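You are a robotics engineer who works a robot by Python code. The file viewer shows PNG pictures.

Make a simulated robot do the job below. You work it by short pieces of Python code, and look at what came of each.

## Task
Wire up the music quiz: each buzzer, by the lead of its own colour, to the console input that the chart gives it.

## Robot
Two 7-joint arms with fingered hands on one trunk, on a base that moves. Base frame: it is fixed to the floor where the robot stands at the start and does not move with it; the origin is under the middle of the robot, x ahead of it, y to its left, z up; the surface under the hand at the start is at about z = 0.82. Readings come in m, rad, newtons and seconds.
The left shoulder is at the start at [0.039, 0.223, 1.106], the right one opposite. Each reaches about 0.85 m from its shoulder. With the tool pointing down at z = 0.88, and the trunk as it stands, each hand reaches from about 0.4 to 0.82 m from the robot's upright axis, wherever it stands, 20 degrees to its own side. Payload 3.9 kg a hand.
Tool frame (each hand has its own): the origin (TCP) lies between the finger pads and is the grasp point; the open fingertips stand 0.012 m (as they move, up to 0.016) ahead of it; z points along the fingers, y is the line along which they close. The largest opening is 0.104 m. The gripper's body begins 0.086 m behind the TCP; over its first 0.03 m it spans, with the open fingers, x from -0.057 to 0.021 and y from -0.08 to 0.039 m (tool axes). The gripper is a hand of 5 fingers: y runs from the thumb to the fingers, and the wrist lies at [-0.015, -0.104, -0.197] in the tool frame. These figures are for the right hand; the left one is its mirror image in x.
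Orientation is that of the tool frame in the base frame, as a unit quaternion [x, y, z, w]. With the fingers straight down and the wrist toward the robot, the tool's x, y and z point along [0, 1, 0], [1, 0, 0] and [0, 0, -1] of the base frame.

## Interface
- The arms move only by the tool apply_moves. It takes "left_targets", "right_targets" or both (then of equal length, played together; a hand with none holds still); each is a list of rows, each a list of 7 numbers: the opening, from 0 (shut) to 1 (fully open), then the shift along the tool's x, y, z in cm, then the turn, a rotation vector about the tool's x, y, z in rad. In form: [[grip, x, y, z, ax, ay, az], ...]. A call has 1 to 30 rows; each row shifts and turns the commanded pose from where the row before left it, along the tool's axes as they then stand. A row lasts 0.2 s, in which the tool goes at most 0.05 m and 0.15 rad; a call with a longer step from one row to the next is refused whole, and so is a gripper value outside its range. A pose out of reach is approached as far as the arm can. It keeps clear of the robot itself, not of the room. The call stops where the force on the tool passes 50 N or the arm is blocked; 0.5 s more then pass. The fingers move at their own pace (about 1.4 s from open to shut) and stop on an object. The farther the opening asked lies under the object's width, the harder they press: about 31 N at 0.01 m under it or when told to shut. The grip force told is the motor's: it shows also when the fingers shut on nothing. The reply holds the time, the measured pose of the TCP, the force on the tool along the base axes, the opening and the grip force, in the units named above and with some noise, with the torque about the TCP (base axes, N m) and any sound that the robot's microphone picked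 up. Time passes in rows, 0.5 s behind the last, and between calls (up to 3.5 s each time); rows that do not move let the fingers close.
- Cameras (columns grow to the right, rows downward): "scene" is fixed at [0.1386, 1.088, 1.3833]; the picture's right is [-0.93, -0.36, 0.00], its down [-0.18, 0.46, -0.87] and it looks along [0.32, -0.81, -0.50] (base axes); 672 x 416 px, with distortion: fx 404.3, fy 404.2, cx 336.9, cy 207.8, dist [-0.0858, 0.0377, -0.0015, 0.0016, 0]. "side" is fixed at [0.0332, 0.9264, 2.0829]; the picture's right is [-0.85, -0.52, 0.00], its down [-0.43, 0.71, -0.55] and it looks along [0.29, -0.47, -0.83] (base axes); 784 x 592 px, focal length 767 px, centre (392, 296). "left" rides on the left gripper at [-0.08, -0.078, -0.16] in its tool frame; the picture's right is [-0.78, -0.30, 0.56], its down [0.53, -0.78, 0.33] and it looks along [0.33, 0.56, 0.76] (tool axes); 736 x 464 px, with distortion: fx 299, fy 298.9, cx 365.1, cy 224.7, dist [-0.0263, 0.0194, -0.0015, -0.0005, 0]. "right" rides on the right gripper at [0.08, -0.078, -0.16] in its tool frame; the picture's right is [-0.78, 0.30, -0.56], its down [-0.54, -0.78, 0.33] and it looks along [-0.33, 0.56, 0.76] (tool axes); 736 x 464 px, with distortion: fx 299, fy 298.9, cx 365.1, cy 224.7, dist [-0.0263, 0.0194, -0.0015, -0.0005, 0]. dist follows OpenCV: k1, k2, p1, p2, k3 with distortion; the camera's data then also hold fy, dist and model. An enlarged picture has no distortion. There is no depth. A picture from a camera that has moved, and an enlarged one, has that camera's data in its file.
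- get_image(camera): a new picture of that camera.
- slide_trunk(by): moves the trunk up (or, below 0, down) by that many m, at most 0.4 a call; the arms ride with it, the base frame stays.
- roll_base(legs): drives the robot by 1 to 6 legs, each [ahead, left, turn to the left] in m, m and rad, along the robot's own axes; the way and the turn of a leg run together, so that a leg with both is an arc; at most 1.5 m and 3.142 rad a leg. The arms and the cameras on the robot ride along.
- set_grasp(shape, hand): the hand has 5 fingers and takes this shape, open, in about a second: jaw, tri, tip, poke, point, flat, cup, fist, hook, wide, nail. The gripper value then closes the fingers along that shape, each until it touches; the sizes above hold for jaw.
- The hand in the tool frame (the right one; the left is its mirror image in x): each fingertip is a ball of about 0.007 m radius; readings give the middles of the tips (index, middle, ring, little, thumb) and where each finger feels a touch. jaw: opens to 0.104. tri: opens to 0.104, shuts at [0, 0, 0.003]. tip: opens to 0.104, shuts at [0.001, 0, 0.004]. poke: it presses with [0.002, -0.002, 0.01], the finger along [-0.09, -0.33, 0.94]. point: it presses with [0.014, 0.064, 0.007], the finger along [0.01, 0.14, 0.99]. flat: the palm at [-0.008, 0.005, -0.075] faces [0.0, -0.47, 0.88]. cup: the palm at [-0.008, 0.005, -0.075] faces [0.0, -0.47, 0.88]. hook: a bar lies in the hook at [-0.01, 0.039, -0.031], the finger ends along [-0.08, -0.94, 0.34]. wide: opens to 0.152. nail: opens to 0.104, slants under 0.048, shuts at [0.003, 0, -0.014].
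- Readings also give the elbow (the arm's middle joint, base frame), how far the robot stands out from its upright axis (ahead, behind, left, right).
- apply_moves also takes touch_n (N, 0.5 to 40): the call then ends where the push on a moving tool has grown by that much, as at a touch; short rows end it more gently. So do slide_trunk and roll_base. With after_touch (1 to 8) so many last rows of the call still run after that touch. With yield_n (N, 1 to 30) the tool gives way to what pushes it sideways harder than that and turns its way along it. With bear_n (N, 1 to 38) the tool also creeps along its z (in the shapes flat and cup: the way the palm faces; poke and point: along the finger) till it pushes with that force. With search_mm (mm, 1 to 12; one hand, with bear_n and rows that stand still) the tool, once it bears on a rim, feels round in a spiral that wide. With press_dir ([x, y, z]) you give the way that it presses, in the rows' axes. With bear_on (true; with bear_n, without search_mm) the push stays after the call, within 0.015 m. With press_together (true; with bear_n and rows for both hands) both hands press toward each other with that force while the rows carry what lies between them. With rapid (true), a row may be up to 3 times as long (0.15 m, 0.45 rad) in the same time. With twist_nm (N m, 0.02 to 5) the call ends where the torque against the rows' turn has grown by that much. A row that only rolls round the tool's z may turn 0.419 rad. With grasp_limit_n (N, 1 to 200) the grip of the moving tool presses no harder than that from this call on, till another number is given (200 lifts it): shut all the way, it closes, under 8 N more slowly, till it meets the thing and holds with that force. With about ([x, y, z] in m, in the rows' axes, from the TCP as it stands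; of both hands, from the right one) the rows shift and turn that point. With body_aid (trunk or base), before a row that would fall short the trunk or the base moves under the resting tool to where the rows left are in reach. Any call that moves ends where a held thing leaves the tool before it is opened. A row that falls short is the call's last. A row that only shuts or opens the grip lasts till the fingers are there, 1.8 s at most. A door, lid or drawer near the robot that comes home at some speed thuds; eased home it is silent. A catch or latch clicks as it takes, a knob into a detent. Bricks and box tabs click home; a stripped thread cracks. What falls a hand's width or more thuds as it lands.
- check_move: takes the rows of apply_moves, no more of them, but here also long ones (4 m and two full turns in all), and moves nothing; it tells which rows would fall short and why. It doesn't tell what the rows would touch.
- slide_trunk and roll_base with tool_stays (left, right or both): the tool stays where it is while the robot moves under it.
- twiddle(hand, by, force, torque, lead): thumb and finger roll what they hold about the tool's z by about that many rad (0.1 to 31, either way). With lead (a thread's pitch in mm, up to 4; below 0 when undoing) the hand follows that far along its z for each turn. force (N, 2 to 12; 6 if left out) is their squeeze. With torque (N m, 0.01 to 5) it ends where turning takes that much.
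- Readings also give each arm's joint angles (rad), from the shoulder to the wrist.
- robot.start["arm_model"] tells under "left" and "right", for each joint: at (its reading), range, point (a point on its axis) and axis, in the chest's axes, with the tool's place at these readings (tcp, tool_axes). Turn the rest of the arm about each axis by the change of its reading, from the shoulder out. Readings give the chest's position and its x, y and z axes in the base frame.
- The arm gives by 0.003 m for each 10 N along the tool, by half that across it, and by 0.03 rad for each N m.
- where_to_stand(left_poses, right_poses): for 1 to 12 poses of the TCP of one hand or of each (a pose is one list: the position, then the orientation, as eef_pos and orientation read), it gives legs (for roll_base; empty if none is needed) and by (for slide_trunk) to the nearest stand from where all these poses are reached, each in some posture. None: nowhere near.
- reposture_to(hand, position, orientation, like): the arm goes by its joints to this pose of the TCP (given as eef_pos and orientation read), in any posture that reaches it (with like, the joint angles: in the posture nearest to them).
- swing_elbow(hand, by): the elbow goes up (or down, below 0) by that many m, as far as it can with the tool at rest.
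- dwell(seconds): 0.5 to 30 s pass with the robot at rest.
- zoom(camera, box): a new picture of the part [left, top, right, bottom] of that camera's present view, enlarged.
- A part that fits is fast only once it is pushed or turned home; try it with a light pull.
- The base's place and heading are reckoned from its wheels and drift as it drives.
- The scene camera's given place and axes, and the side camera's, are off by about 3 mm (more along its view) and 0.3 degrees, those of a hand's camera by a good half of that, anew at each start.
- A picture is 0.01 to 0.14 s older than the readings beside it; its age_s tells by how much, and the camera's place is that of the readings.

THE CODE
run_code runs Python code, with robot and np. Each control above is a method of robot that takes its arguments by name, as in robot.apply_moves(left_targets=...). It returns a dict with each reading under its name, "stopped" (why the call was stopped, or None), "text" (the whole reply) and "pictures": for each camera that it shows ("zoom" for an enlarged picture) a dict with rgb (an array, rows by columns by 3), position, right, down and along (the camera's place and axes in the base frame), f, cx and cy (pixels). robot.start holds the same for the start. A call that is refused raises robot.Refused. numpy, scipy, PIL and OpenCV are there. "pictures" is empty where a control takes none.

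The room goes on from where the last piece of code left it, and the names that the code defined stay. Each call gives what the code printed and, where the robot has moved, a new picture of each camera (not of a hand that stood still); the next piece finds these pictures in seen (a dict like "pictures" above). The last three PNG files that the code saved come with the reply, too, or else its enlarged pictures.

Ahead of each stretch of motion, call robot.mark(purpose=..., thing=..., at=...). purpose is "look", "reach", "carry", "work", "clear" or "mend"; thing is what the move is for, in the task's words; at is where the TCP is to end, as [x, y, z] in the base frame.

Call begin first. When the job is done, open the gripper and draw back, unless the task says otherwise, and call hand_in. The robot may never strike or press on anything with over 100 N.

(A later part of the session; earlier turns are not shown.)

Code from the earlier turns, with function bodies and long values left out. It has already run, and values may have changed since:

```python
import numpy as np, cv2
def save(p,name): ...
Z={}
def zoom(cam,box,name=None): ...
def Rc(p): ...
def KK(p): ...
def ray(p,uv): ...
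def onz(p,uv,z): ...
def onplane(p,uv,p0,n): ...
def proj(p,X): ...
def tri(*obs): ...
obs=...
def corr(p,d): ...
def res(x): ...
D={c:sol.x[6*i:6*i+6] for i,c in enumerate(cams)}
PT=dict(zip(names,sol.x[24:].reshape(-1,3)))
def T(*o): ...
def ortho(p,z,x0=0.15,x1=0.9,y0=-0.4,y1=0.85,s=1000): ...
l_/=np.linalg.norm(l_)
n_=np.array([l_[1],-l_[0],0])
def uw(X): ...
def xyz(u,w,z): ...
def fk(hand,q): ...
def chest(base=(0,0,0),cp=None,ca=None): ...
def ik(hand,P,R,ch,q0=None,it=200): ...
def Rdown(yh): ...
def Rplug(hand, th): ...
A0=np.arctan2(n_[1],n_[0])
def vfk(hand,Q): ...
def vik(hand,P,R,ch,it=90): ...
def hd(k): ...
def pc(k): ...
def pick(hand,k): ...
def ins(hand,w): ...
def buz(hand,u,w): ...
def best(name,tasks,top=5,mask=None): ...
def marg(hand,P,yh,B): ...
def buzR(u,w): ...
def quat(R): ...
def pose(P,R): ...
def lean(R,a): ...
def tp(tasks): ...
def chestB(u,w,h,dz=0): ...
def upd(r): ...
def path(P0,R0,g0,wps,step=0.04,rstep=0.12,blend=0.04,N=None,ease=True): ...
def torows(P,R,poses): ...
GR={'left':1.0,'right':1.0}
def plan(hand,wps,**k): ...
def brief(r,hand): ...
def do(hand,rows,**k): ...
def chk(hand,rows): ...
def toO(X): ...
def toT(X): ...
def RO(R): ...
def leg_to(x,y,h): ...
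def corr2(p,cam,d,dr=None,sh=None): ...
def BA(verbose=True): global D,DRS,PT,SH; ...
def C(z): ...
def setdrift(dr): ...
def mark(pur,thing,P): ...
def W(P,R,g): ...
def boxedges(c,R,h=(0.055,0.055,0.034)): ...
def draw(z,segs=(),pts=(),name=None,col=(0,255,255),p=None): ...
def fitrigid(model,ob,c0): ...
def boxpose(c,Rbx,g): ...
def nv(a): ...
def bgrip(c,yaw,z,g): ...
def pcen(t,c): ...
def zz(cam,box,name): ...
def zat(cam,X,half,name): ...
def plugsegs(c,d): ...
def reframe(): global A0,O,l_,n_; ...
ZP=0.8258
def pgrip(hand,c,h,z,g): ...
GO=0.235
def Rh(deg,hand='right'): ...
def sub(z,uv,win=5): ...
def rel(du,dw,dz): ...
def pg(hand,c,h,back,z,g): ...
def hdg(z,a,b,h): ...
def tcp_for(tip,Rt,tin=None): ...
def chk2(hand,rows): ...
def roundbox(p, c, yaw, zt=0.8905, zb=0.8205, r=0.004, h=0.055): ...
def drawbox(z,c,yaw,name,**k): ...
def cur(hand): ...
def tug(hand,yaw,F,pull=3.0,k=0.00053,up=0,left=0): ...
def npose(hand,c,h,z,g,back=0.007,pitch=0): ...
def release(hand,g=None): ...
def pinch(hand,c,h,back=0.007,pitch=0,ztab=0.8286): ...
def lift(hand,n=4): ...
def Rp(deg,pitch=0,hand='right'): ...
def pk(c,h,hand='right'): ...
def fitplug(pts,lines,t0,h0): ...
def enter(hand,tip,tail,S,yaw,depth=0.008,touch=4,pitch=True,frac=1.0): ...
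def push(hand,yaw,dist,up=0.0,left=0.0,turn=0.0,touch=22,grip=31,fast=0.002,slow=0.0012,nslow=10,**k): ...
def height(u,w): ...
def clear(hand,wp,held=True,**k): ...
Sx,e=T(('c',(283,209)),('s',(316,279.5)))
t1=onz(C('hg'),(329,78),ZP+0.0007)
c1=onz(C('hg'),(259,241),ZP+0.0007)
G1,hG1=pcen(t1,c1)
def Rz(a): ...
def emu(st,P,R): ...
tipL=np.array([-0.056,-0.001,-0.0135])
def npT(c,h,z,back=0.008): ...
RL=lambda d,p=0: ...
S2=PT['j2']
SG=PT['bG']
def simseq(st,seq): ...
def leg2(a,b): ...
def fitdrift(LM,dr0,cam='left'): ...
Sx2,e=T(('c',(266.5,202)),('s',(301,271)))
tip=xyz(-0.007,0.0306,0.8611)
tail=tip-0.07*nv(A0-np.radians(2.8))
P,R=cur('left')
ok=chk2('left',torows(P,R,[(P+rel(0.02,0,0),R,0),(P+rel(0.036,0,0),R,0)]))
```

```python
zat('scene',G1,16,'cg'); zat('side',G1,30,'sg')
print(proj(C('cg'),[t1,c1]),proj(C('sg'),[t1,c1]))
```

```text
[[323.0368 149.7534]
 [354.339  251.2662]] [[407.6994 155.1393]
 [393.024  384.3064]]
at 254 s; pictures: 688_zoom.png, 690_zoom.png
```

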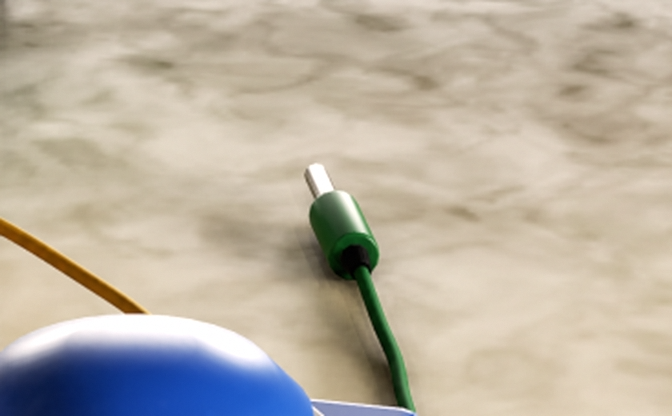

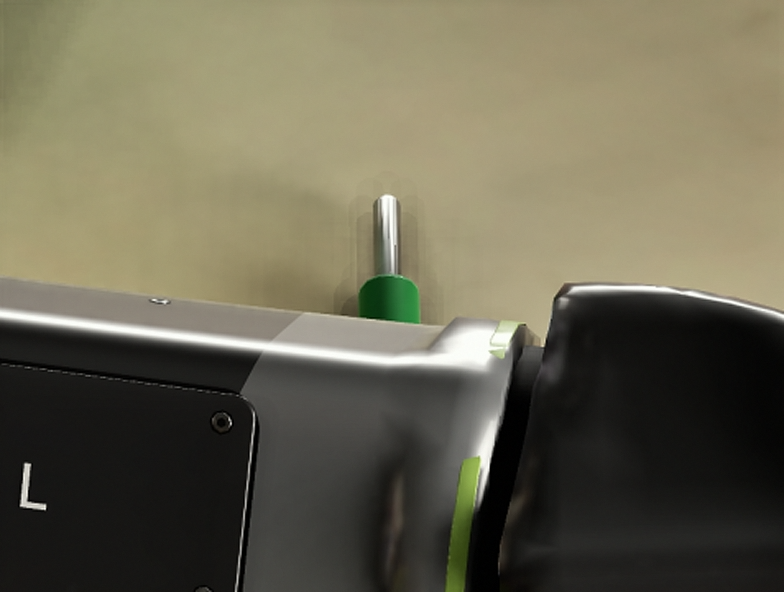

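```python
ta=onz(C('sg'),(386.5,199),ZP+0.0007); tb=onz(C('cg'),(313,169),ZP+0.0007); cb=onz(C('cg'),(361,270),ZP+0.0007)
print(uw(ta),uw(tb),uw(cb),np.linalg.norm(tb-cb),hdg('sg',(389.5,300),(386.5,199),0.8265),hdg('cg',(361,270),(313,169),0.8265))
hG1=A0+np.radians(hdg('cg',(361,270),(313,169),0.8265)); G1=ta-0.045*nv(hG1); print(uw(G1))
P,R=cur('left')
wp=[(P+rel(-0.006,0.002,0.04),R,0.21),W(xyz(-0.05,0.02,0.955),RL(-3),GO),W(xyz(-0.115,-0.15,0.96),RL(-35),GO),npose('left',G1,hG1,0.90,GO,0.008),npose('left',G1,hG1,0.85,GO,0.008)]
GR['left']=0.21
rows=plan('left',wp,step=0.04); chk2('left',rows); clear('left',wp,held=False)
```

```text
[-0.1273 -0.3874  0.8265] [-0.1269 -0.388   0.8265] [-0.1509 -0.3217  0.8265] 0.07049322409288845 -69.90542890955211 -70.10187699471612
[-0.1426 -0.3451  0.8265]
16 every row is in reach
clearance (np.float64(0.0668), 7, array([-0.12 , -0.068,  0.99 ]))
at 254 s; pictures: scene, side
```

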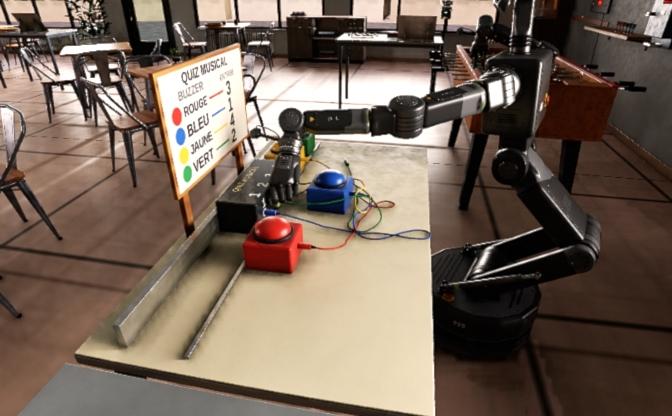

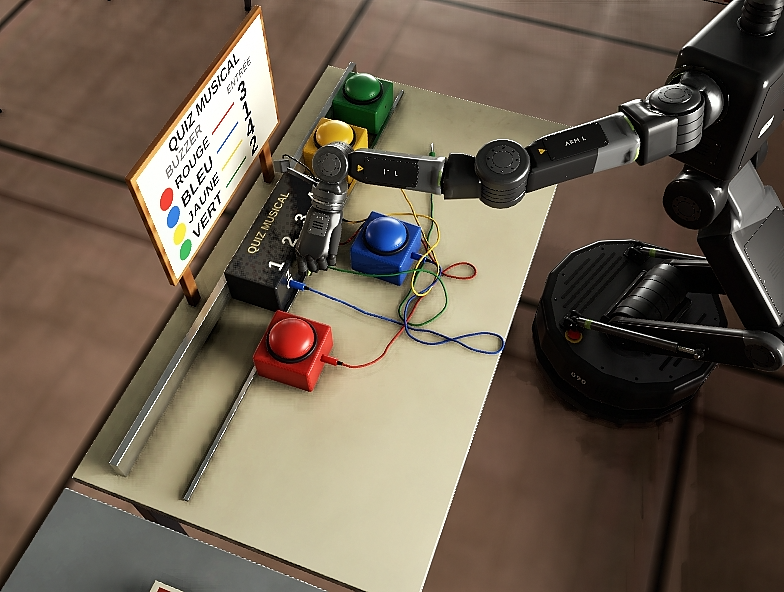

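```python
mark('clear','green lead',P+rel(-0.006,0.002,0.04))
r=do('left',[[0.21,0,0,0,0,0,0]]*2)
P,R=cur('left')
wp[0]=(P+rel(-0.006,0.002,0.04),R,0.21)
mark('reach','green lead',npose('left',G1,hG1,0.83,GO,0.008)[0])
rows=plan('left',wp,step=0.04)
r=do('left',rows)
zat('left',G1,75,'h'); zat('scene',S2-0.03*n_,30,'c'); zat('side',xyz(-0.24,0.0,0.83),60,'s')
```

```text
left t 257.2 stop None pos [0.6219 0.2519 0.8505] uwz [-0.0267  0.0272  0.8505] F [0.0, 0.3, 0.7] Tq [0.0, 0.02, 0.01] w 0.0227 gf 0.0 q [1.398, 1.073, -1.211, 0.572, 0.757, -1.466, 1.513]
   > left joints allow a turn about the tool's z of: [1.92, -0.175]
left t 261.4 stop None pos [ 0.5761 -0.1211  0.8323] uwz [-0.143  -0.3301  0.8323] F [0.1, -0.3, 0.2] Tq [0.01, 0.03, 0.03] w 0.0241 gf 0.0 q [1.258, 1.299, -1.351, 2.08, 0.735, -1.45, 1.581]
   > left joints allow a turn about the tool's z of: [4.014, -1.571]
at 261 s; pictures: scene, left, side, 701_zoom.png, 703_zoom.png, 705_zoom.png
```

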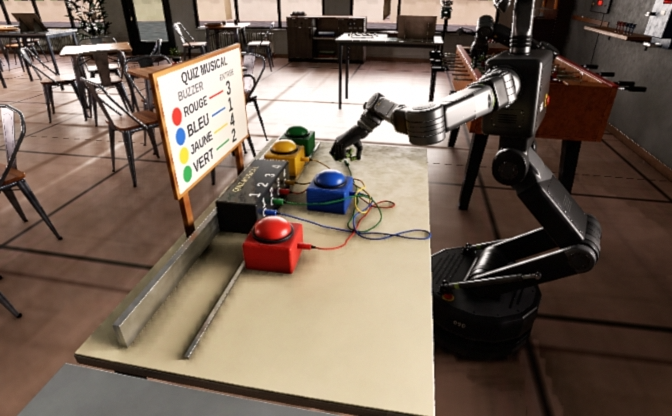

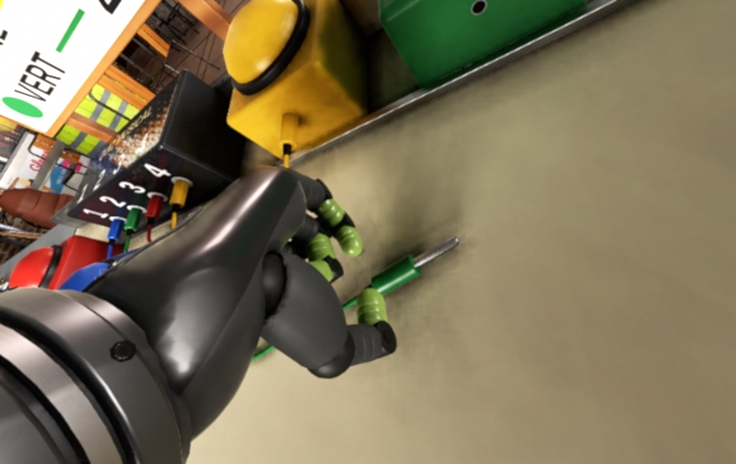

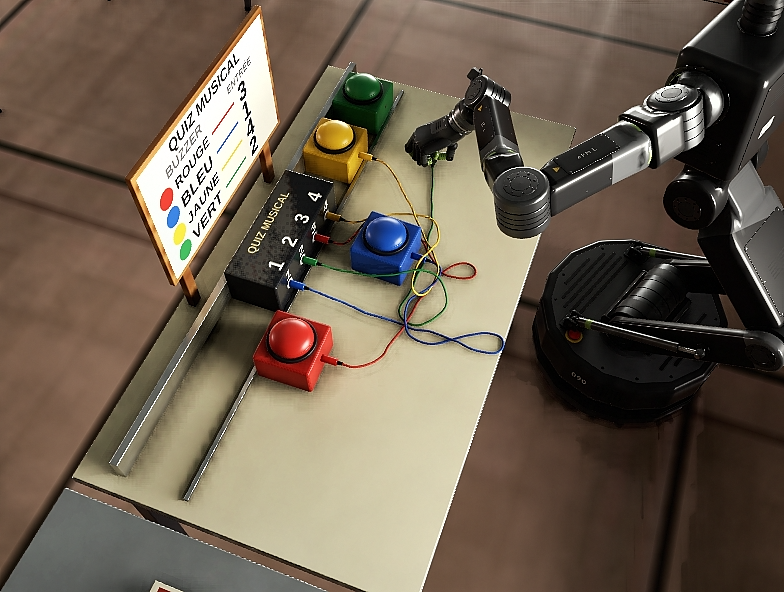

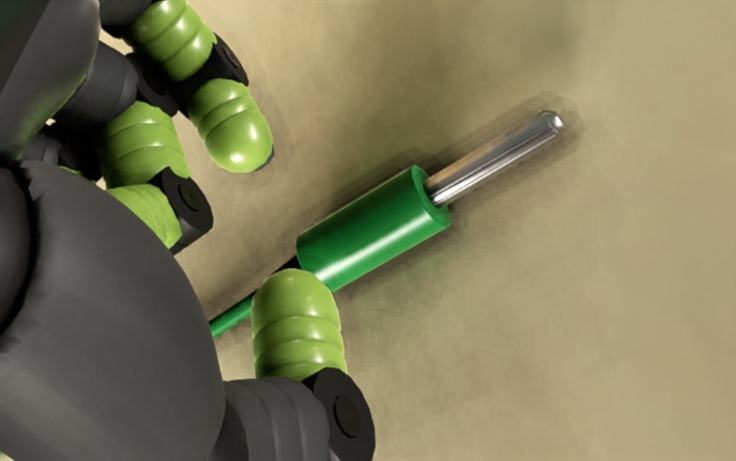

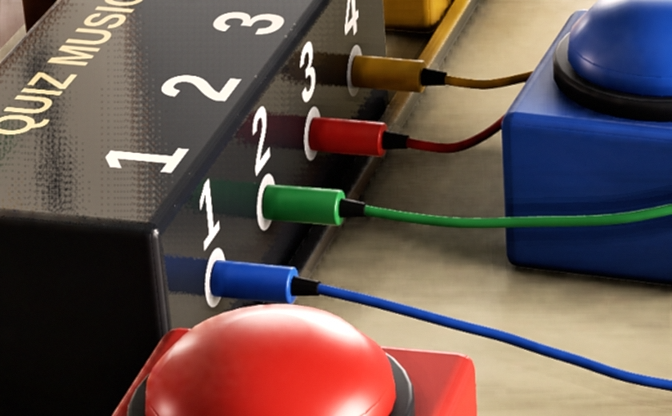

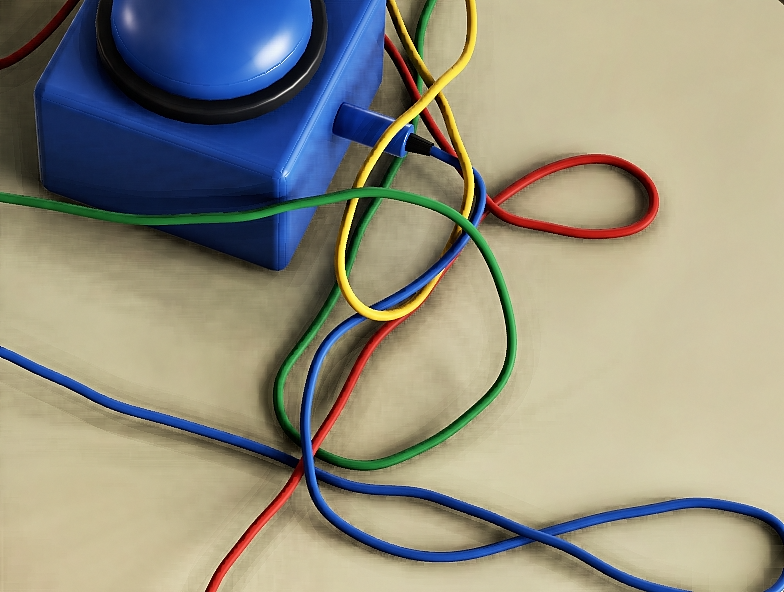

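```python
t=onz(C('h'),(562,119),ZP+0.0007); f=onz(C('h'),(431,195),ZP+0.0007); ha=hdg('h',(232,317),(562,119),0.8265); hb=hdg('h',(431,195),(562,119),0.8265)
print(uw(t),uw(f),ha,hb,uw(ta))
assert np.linalg.norm(t-ta)<0.004
hG1=A0+np.radians((ha+hb)/2); G1=t-0.045*nv(hG1)
r=pinch('left',G1,hG1,back=0.008)
zat('left',G1,75,'h')
```

```text
[-0.1272 -0.3882  0.8265] [-0.1373 -0.3599  0.8265] -69.43553894746894 -70.3612924952805 [-0.1273 -0.3874  0.8265]
left t 262.4 stop None pos [ 0.5743 -0.1266  0.8188] uwz [-0.1458 -0.3352  0.8188] F [0.5, -0.5, -0.2] Tq [-0.01, 0.0, -0.01] w 0.0241 gf 0.1 q [1.23, 1.278, -1.365, 2.073, 0.702, -1.436, 1.609]
   > left joints allow a turn about the tool's z of: [4.189, -1.571]
left t 264.9 stop None pos [ 0.5739 -0.1258  0.8137] uwz [-0.146  -0.3343  0.8137] F [-1.5, 0.8, 3.2] Tq [-0.04, -0.07, 0.01] w 0.009 gf 4.8 q [1.22, 1.278, -1.367, 2.066, 0.698, -1.426, 1.613]
   > left joints allow a turn about the tool's z of: [4.014, -1.571]
[[-0.0032, 0.0118, -0.0138], [0.008, -0.0037, -0.0559], [0.0254, -0.0079, -0.0634], [0.0352, -0.0074, -0.0691], [-0.003, -0.0131, -0.0157]] [[-0.004, 0.0083, -0.0115], None, None, None, [-0.0031, -0.0088, -0.0148]]
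at 265 s; pictures: scene, left, side, 711_zoom.png
```

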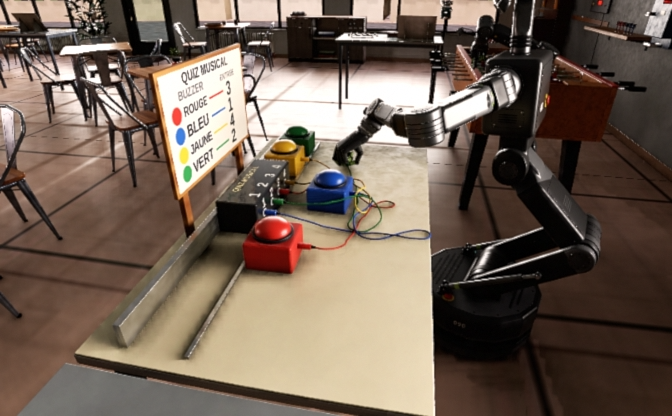

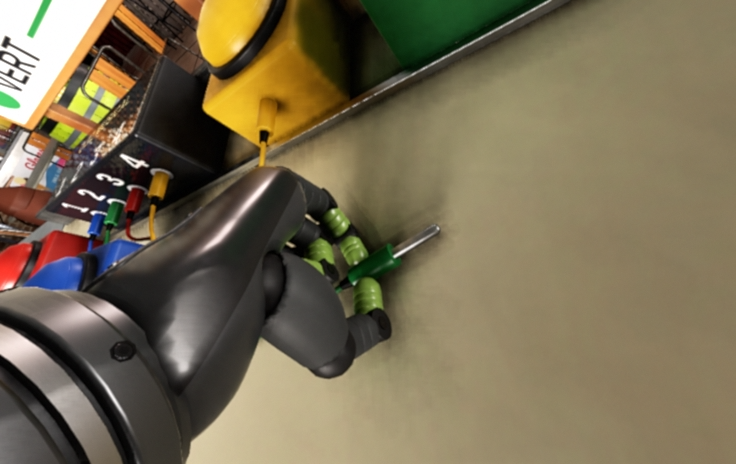

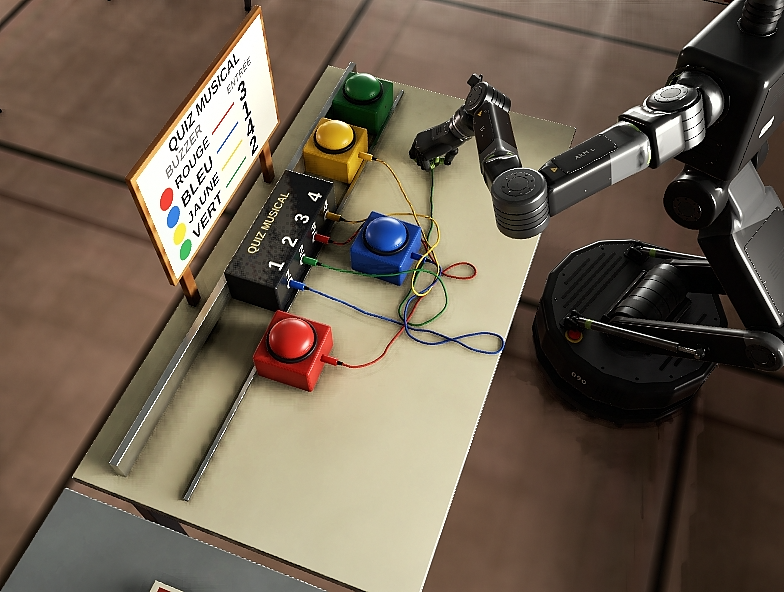

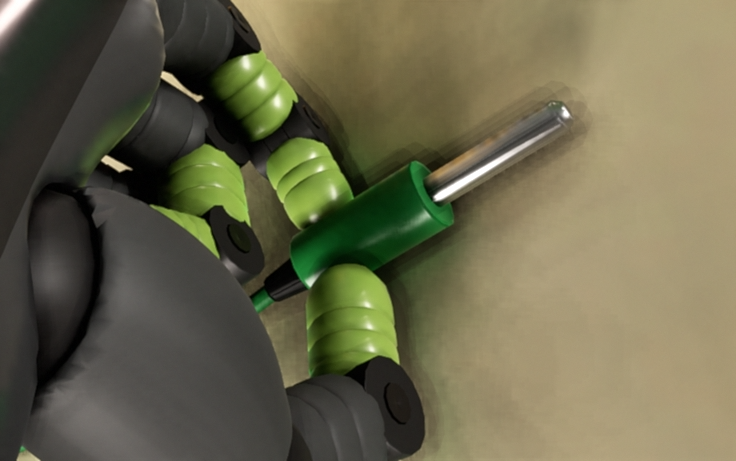

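```python
zat('scene',SG-0.025*n_,22,'c0'); zat('side',SG-0.025*n_,36,'s0')
tipL2=np.array([-0.058,-0.001,-0.013])
PG=tcp_for(SG-0.010*n_,RL(2),tipL2)
mark('carry','green lead',toO(PG))
r=lift('left',3)
wp=[W(xyz(-0.135,-0.385,0.852),RL(-52),0),W(xyz(-0.105,-0.428,0.853),RL(-12),0),W(PG,RL(2),0)]
rows=plan('left',wp,step=0.022,rstep=0.1); chk2('left',rows+[[0,-4.5,0,0,0,0,0]]); clear('left',wp); print(uw(PG))
```

```text
left t 265.8 stop None pos [ 0.5747 -0.1249  0.8343] uwz [-0.1451 -0.3336  0.8343] F [0.5, -0.7, 0.0] Tq [0.01, 0.02, 0.01] w 0.0089 gf 4.8 q [1.253, 1.286, -1.333, 2.08, 0.747, -1.468, 1.576]
   > left joints allow a turn about the tool's z of: [4.189, -1.571]
[[-0.0041, 0.0109, -0.013], [0.0078, -0.003, -0.0574], [0.0245, -0.0046, -0.0632], [0.0372, -0.0055, -0.0701], [-0.003, -0.0131, -0.0157]] [[-0.0034, 0.0061, -0.0129], None, None, None, [-0.0034, -0.0085, -0.0137]]
16 every row is in reach
clearance (9, None)
[-0.0681 -0.431   0.8481]
at 266 s; pictures: scene, left, side, 714_zoom.png, 716_zoom.png
```

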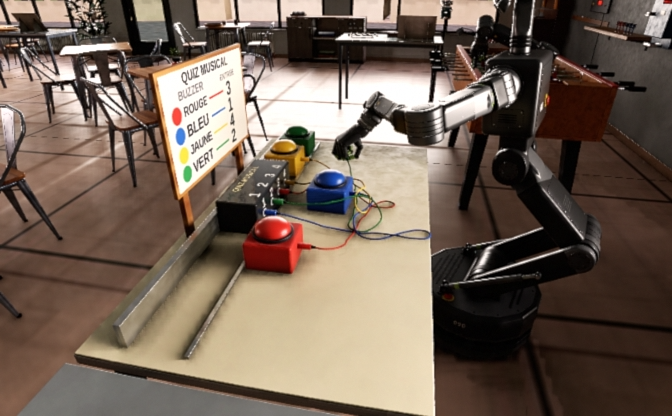

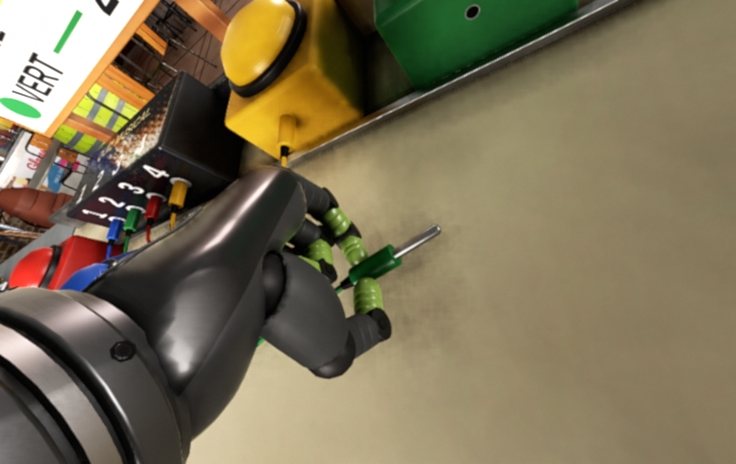

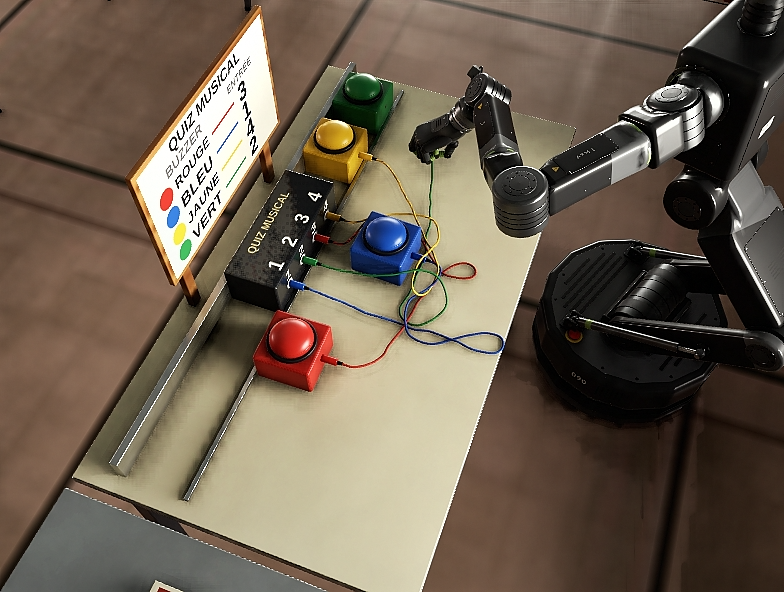

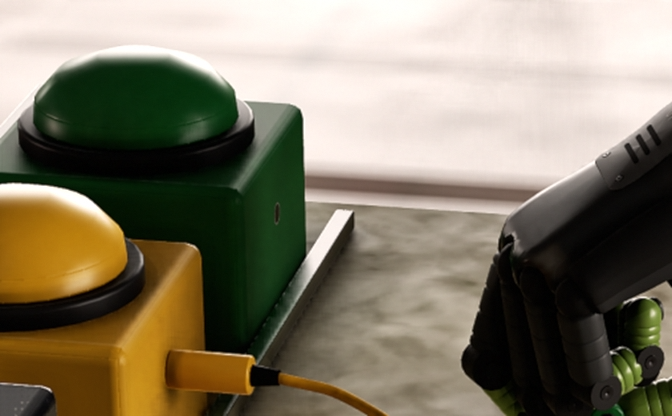

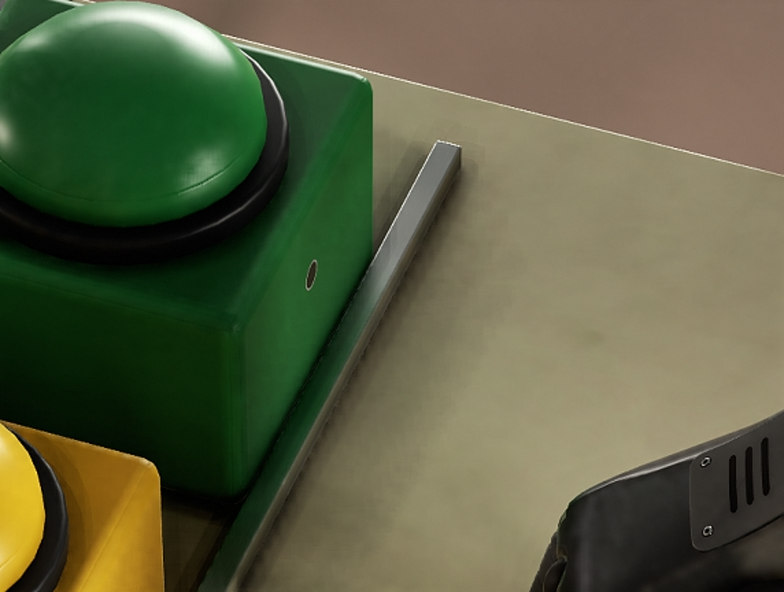

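```python
wp[-1]=W(PG-0.002*n_,RL(2),0)
rows=plan('left',wp,step=0.022,rstep=0.1)
r=do('left',rows,grasp_limit_n=13)
zat('left',SG-0.03*n_,105,'h'); zat('scene',SG-0.025*n_,22,'c'); zat('side',SG-0.025*n_,36,'s')
```

```text
left t 269.8 stop None pos [ 0.6657 -0.2074  0.8476] uwz [-0.0715 -0.432   0.8476] F [0.4, -0.1, 0.6] Tq [0.0, -0.02, 0.0] w 0.0075 gf 13.3 q [1.641, 0.548, -1.712, 1.15, 1.251, -1.96, 2.538]
   > left joints allow a turn about the tool's z of: [4.363, -0.873]
at 270 s; pictures: scene, left, side, 726_zoom.png, 728_zoom.png, 730_zoom.png
```

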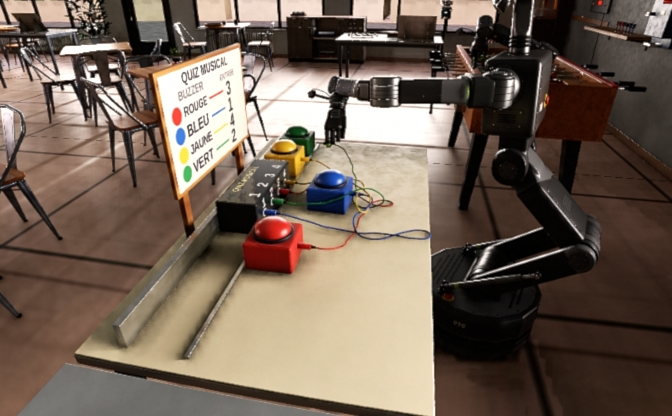

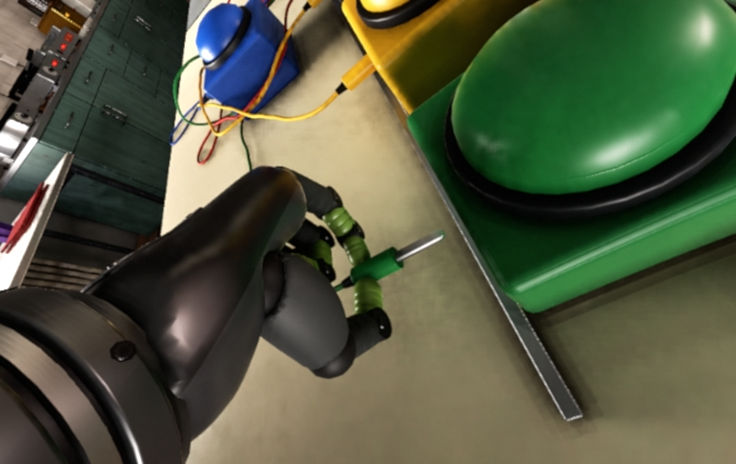

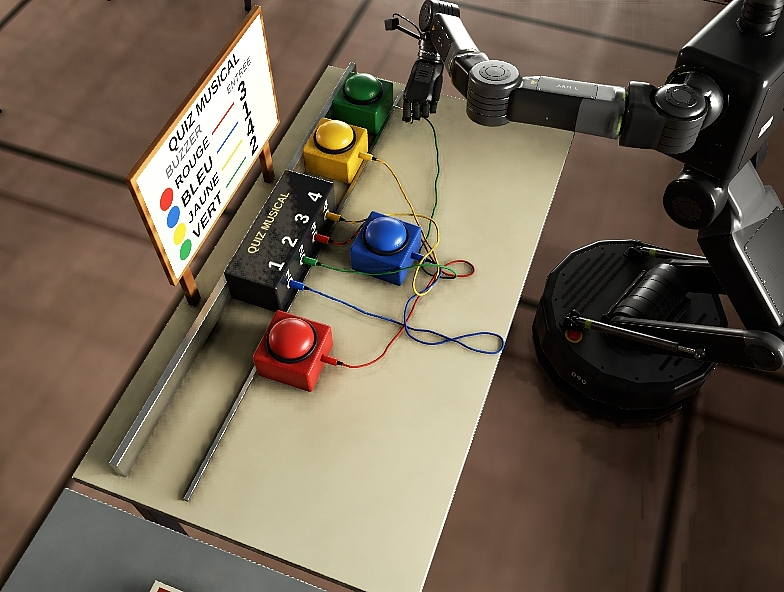

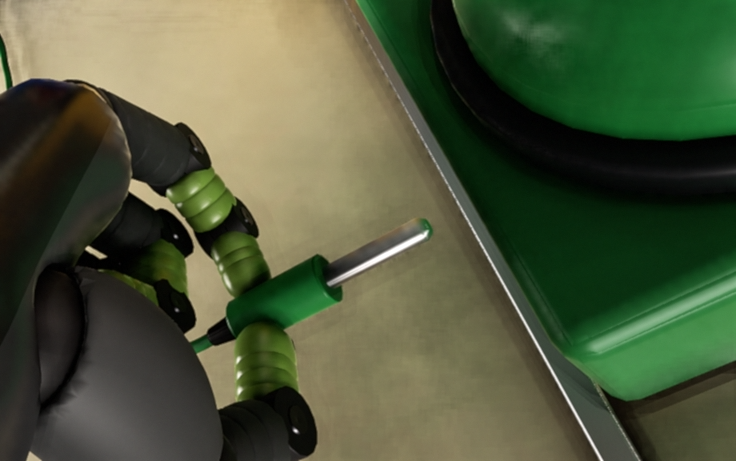

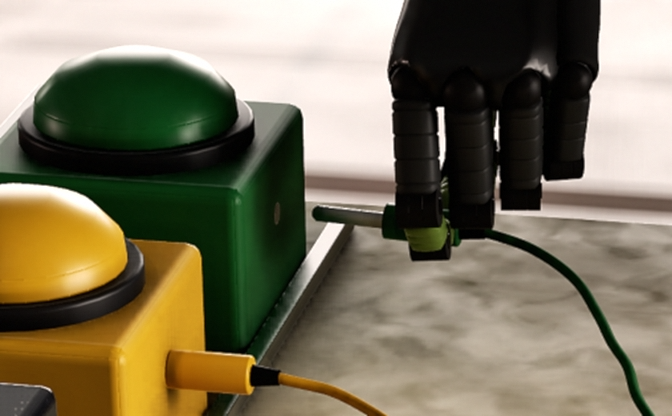

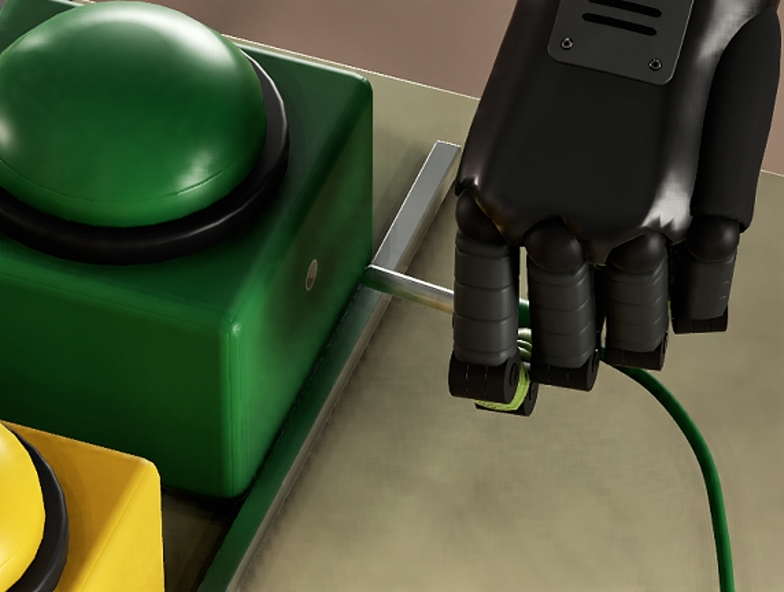

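```python
SxG,e=T(('c0',(277,213)),('s0',(311.5,275))); print(uw(SxG),e,uw(SG))
t0=SG-0.012*n_
tp_,e=T(('c',(312,213)),('s',(361,275))); print('tip fixed',uw(tp_),e)
tA=fitplug([('c',(312,213),0),('s',(361,275),0),('c',(489,233.5),0.07),('s',(606,355),0.07)],[('s',(452,302))],t0,A0)
print(uw(onz(C('h'),(432,226),uw(tp_)[2])), hdg('h',(210,339),(432,226),0.862))
P,R=cur('left'); print(R.T@(toO(tA[0])-P))
zz('side',[378,96,418,126],'s1')
print(proj(C('s1'),[SxG,tA[0]]))
```

```text
[ 0.0002 -0.4299  0.8612] [0.1, 0.1] [-0.0001 -0.43    0.8611]
tip fixed [-0.0123 -0.436   0.8599] [0.0, 0.0]
tip [-0.0138 -0.4339  0.8617] yaw 1.0 pitch 4.9 res [ 2.4 -2.4  2.6  1.3  0.6  2.4 -4.  -3.5 -2.1]
[-0.0152 -0.4373  0.8599] -2.738821008735941
[-0.0587 -0.0007 -0.0126]
[[194.6251 222.8301]
 [296.7326 225.5416]]
at 270 s; pictures: 733_zoom.png
```

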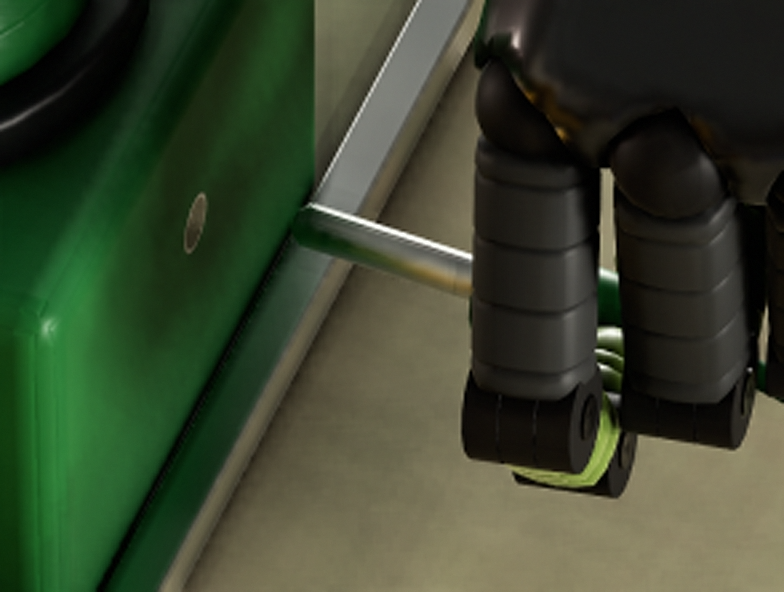

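```python
zz('left',[530,380,610,430],'La'); zz('left',[305,50,385,110],'Lb'); zz('scene',[308,134,336,151],'c1x')
print(obs['railF'], proj(C('La'),PT['railF']), proj(C('Lb'),Sx-0.039*n_), proj(C('c1x'),[SxG,tp_]), proj(C('s0'),PT['railF']))
```

```text
[('s4', (606, 157)), ('c4', (472, 165)), ('r4', (529, 407))] [406.7513 357.2374] [333.449 313.834] [[187.1981 207.3614]
 [242.9786 207.2426]] [460.3522 146.3361]
at 270 s; pictures: 734_zoom.png, 735_zoom.png, 736_zoom.png
```

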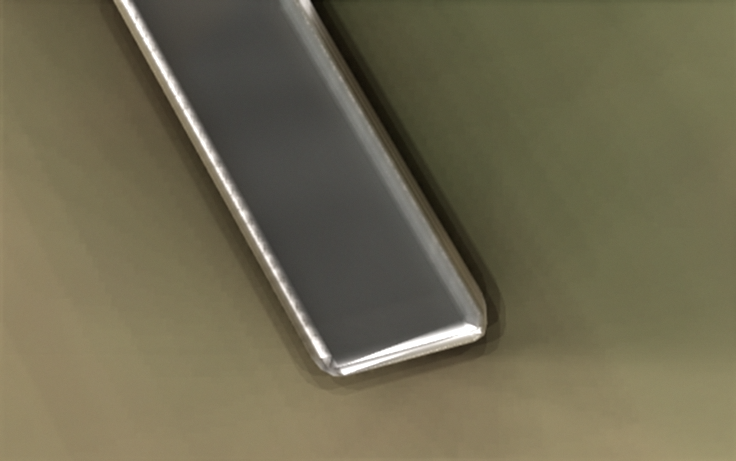

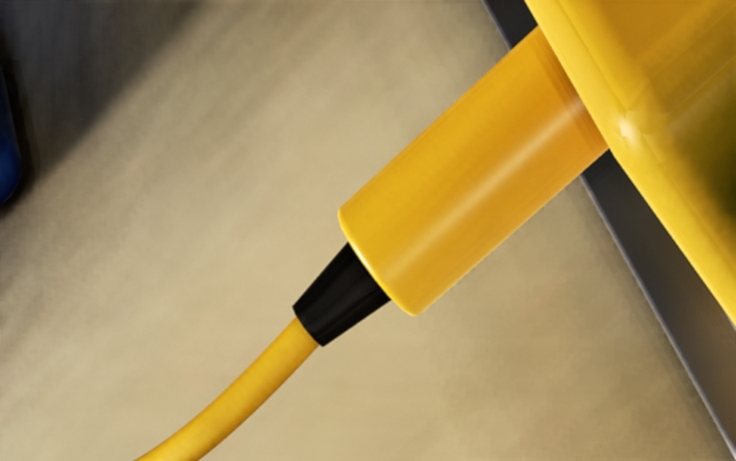

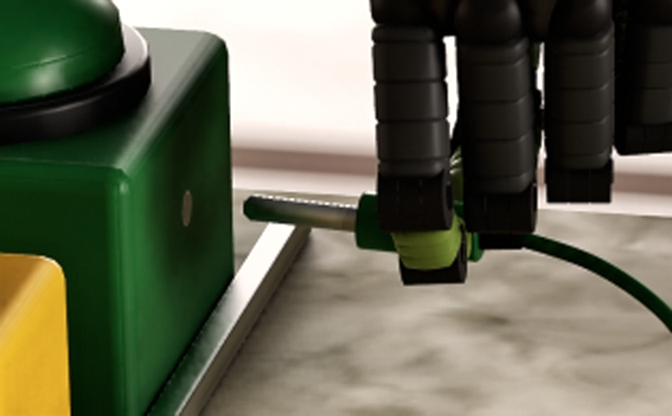

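```python
bA=uw(onz(C('La'),(331,372),PT['railF'][2]))-uw(PT['railF']); bB=uw(onz(C('Lb'),(308,327),0.8611))-uw(Sx-0.039*n_); print(bA,bB)
# refit a local drift on these two landmarks and the socket seen from the pick pose
LM2=[('La',(331,372),PT['railF']),('Lb',(308,327),Sx-0.039*n_)]
dl=fitdrift(LM2,DRS[2])
ph=corr2(Z['h'],'left',D['left'],dl)
Sg,e=T(('c1x',(186.5,208)),('s1',(195.5,222))); print(uw(Sg),e)
tf,e=T(('c1x',(243.5,207)),('s1',(293,222))); print('fixed',uw(tf),e)
print('hand',[uw(onz(ph,(432,226),z)) for z in(0.860,0.861,0.862)])
t3,e=tri((C('c1x'),(243.5,207)),(C('s1'),(293,222)),(ph,(432,226))); print('all',uw(t3),e)
tA=fitplug([('c1x',(243.5,207),0),('s1',(293,222),0),('c1x',(358,220.5),0.03)],[('s1',(470,275.5)),('c1x',(525,240))],t3,A0)
v=onz(ph,(432,226),0.861)-onz(ph,(210,339),0.861); print(np.degrees(np.arctan2(v[1],v[0])-A0),np.linalg.norm(v))
```

```text
[-0.0035  0.0002  0.    ] [-0.0034  0.0013  0.0001]
[ 3.4127 -1.4701] -0.09120554389711037 [[-0.4, -0.9], [3.9, 3.9]]
[ 0.0004 -0.4305  0.8608] [0.1, 0.1]
fixed [-0.0124 -0.4363  0.8598] [0.0, 0.0]
hand [array([-0.0118, -0.4376,  0.86  ]), array([-0.0116, -0.4381,  0.861 ]), array([-0.0114, -0.4386,  0.862 ])]
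all [-0.012  -0.4372  0.8593] [0.2, 0.2, 0.1]
tip [-0.0119 -0.4372  0.8593] yaw -2.3 pitch 1.7 res [-1.   0.9 -1.  -1.6  3.3  0.6 -1.2  0.8]
-2.6698105810031434 0.07074001907008515
at 270 s; pictures: none, as the robot has not moved
```

```python
tip=xyz(-0.012,-0.437,0.8594); tail=tip-0.07*nv(A0-np.radians(2.6)); SGx=xyz(0.0003,-0.4303,0.8609)
mark('work','green lead into the green buzzer',toO(tcp_for(SGx+0.030*n_,RL(2),tipL2)))
r=enter('left',tip,tail,SGx,A0,frac=0.75,pitch=False)
zz('scene',[308,134,336,151],'c'); zz('side',[378,96,418,126],'s')
```

```text
gap 12.3 lat [0.  6.7 1.5] turn [0.     0.     1.9493]
left t 272.2 stop None pos [ 0.686  -0.1984  0.8501] uwz [-0.0499 -0.427   0.8501] F [-0.8, 0.0, 0.0] Tq [-0.01, 0.02, 0.0] w 0.0075 gf 12.5 q [1.705, 0.494, -1.855, 1.009, 1.354, -1.88, 2.491]
   > left joints allow a turn about the tool's z of: [4.014, -0.698]
[[-0.0053, 0.01, -0.0144], [0.0084, -0.0026, -0.0582], [0.0247, -0.004, -0.0664], [0.0368, -0.0064, -0.0713], [-0.0032, -0.0131, -0.015]] [[-0.0041, 0.005, -0.0136], None, None, None, [-0.0033, -0.0077, -0.0138]]
at 272 s; pictures: scene, left, side, 739_zoom.png, 740_zoom.png
```

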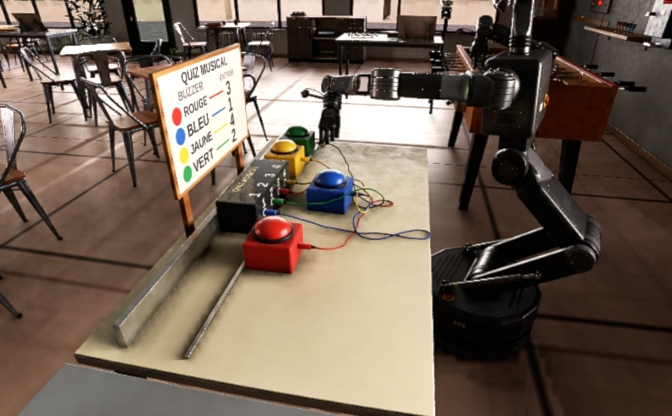

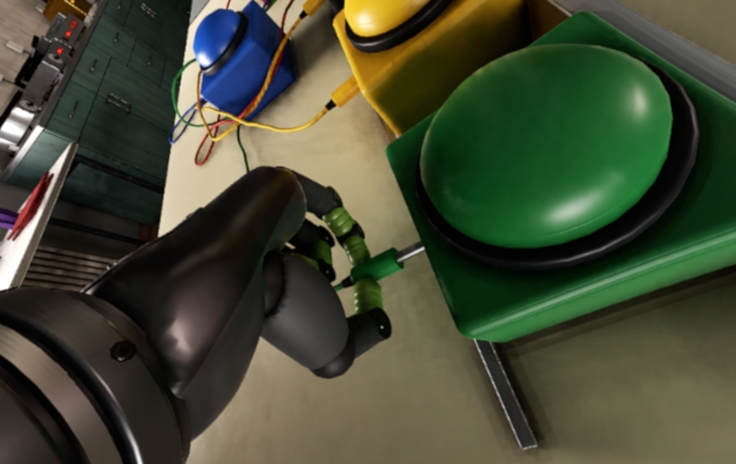

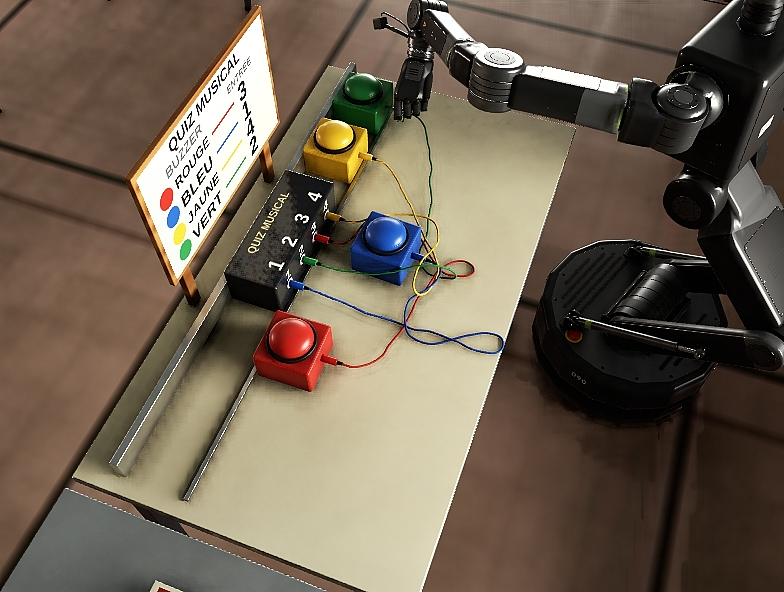

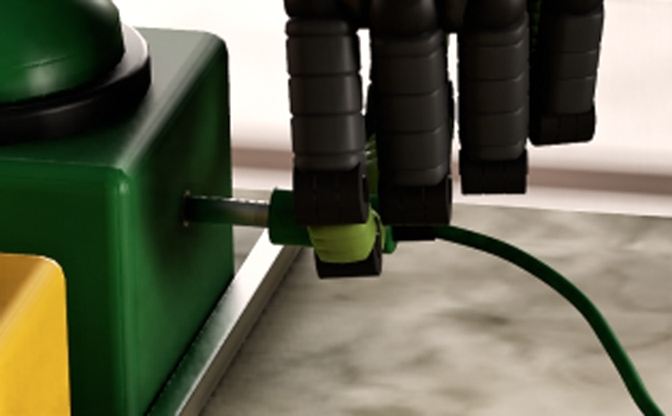

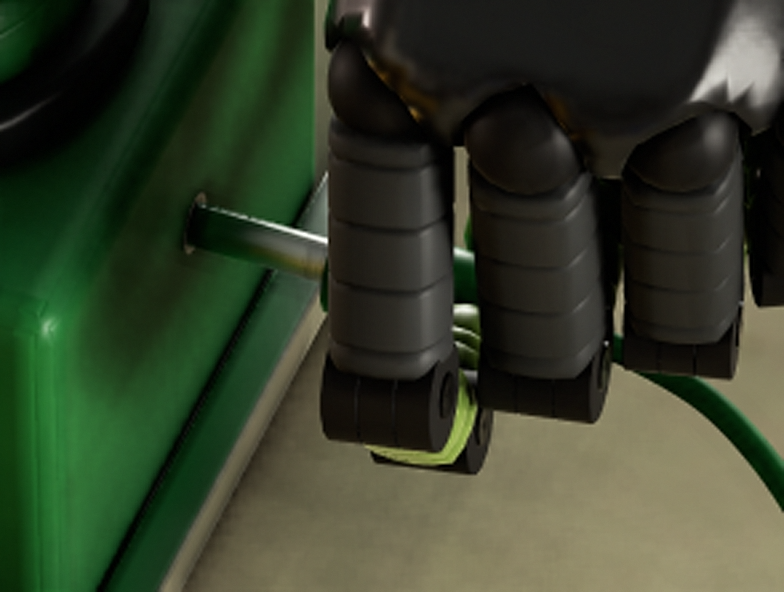

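```python
P,R=cur('left'); ok=chk2('left',torows(P,R,[(P+rel(0.02,0,0),R,0),(P+rel(0.038,0,0),R,0)]))
if ok:
    r=push('left',A0,0.033,up=0.001,left=-0.0015,grip=30)
    zz('scene',[308,134,336,151],'c'); zat('left',SG-0.03*n_,105,'h')
```

```text
2 every row is in reach
left t 276.9 stop None pos [ 0.7123 -0.1948  0.8494] uwz [-0.0234 -0.4285  0.8494] F [-16.9, -3.5, -1.7] Tq [0.06, -0.23, 0.1] w 0.0054 gf 29.9 q [1.676, 0.393, -1.855, 0.757, 1.326, -1.841, 2.344]
   > left joints allow a turn about the tool's z of: [3.491, -0.175]
   > heard: snap
[[-0.0036, 0.0097, -0.0135], [0.0084, -0.0026, -0.0582], [0.025, -0.0048, -0.0649], [0.0368, -0.0064, -0.0713], [0.0, -0.0114, -0.016]] [[-0.0019, 0.0059, -0.0123], None, None, None, [-0.0007, -0.0065, -0.0125]]
F uwz [-17.3  -0.2  -1.7]
at 277 s; pictures: scene, left, side, 746_zoom.png, 748_zoom.png
```

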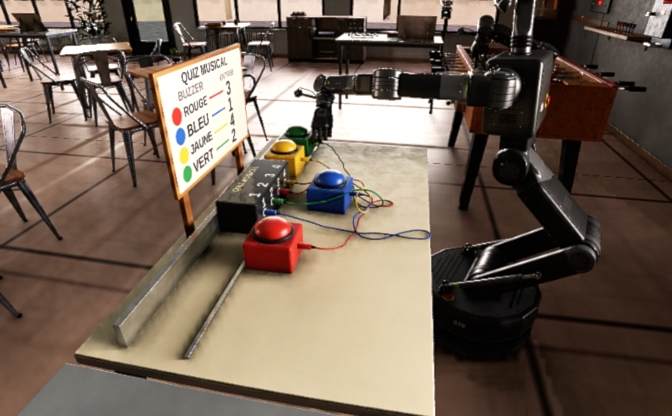

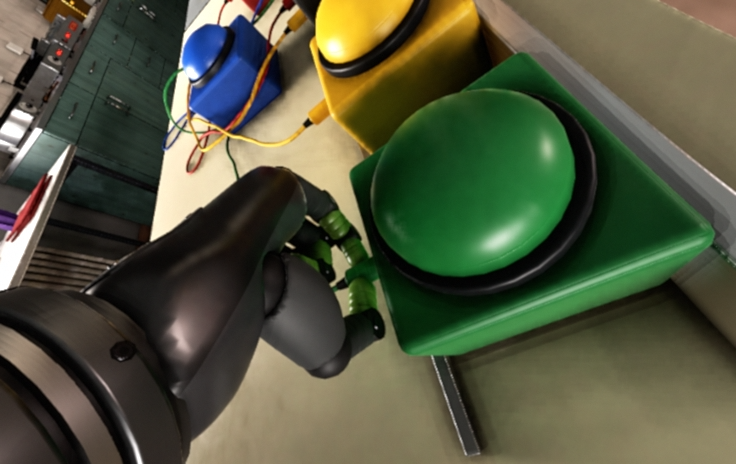

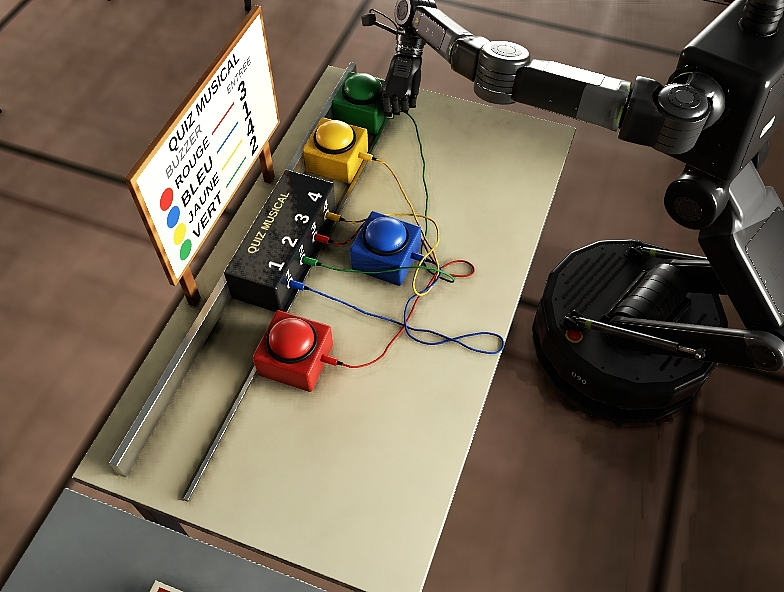

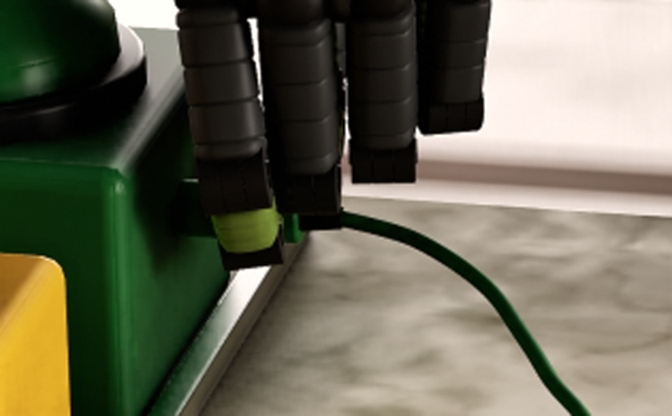

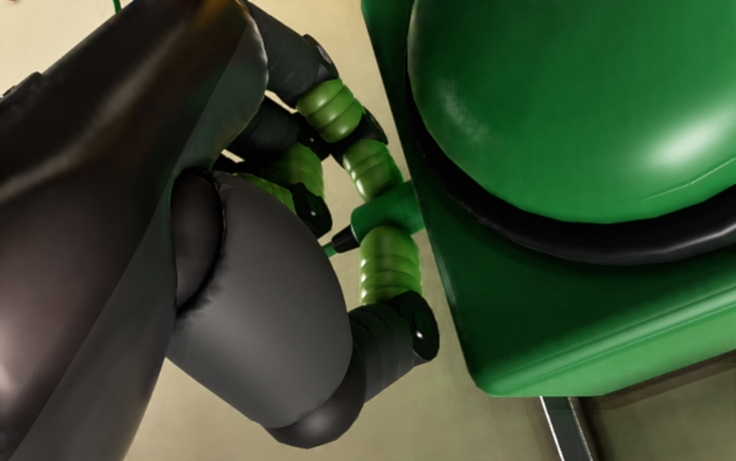

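```python
r=tug('left',A0,17.3,pull=3.5,k=0.0005,up=0.001,left=-0.0004)
zz('scene',[308,134,336,151],'c')
P,R=cur('left')
for end,hd_ in [((-0.2,-0.33,1.0),-35),((-0.22,-0.3,1.0),-45)]:
    wp=[(P+rel(-0.008,0,0.045),R,GO),W(xyz(-0.08,-0.41,0.95),RL(-5),0.5),W(xyz(*end),RL(hd_),1.0)]
    chk2('left',plan('left',wp,step=0.04)); clear('left',wp,held=False)
```

```text
left t 278.2 stop None pos [ 0.7107 -0.1947  0.8489] uwz [-0.0249 -0.4281  0.8489] F [4.4, -0.1, 0.6] Tq [0.02, 0.02, -0.01] w 0.0053 gf 29.8 q [1.684, 0.422, -1.847, 0.824, 1.323, -1.854, 2.381]
   > left joints allow a turn about the tool's z of: [3.665, -0.349]
pull 4.299633311137197
10 every row is in reach
clearance (9, None)
11 every row is in reach
clearance (9, None)
at 278 s; pictures: scene, right, side, 752_zoom.png
```

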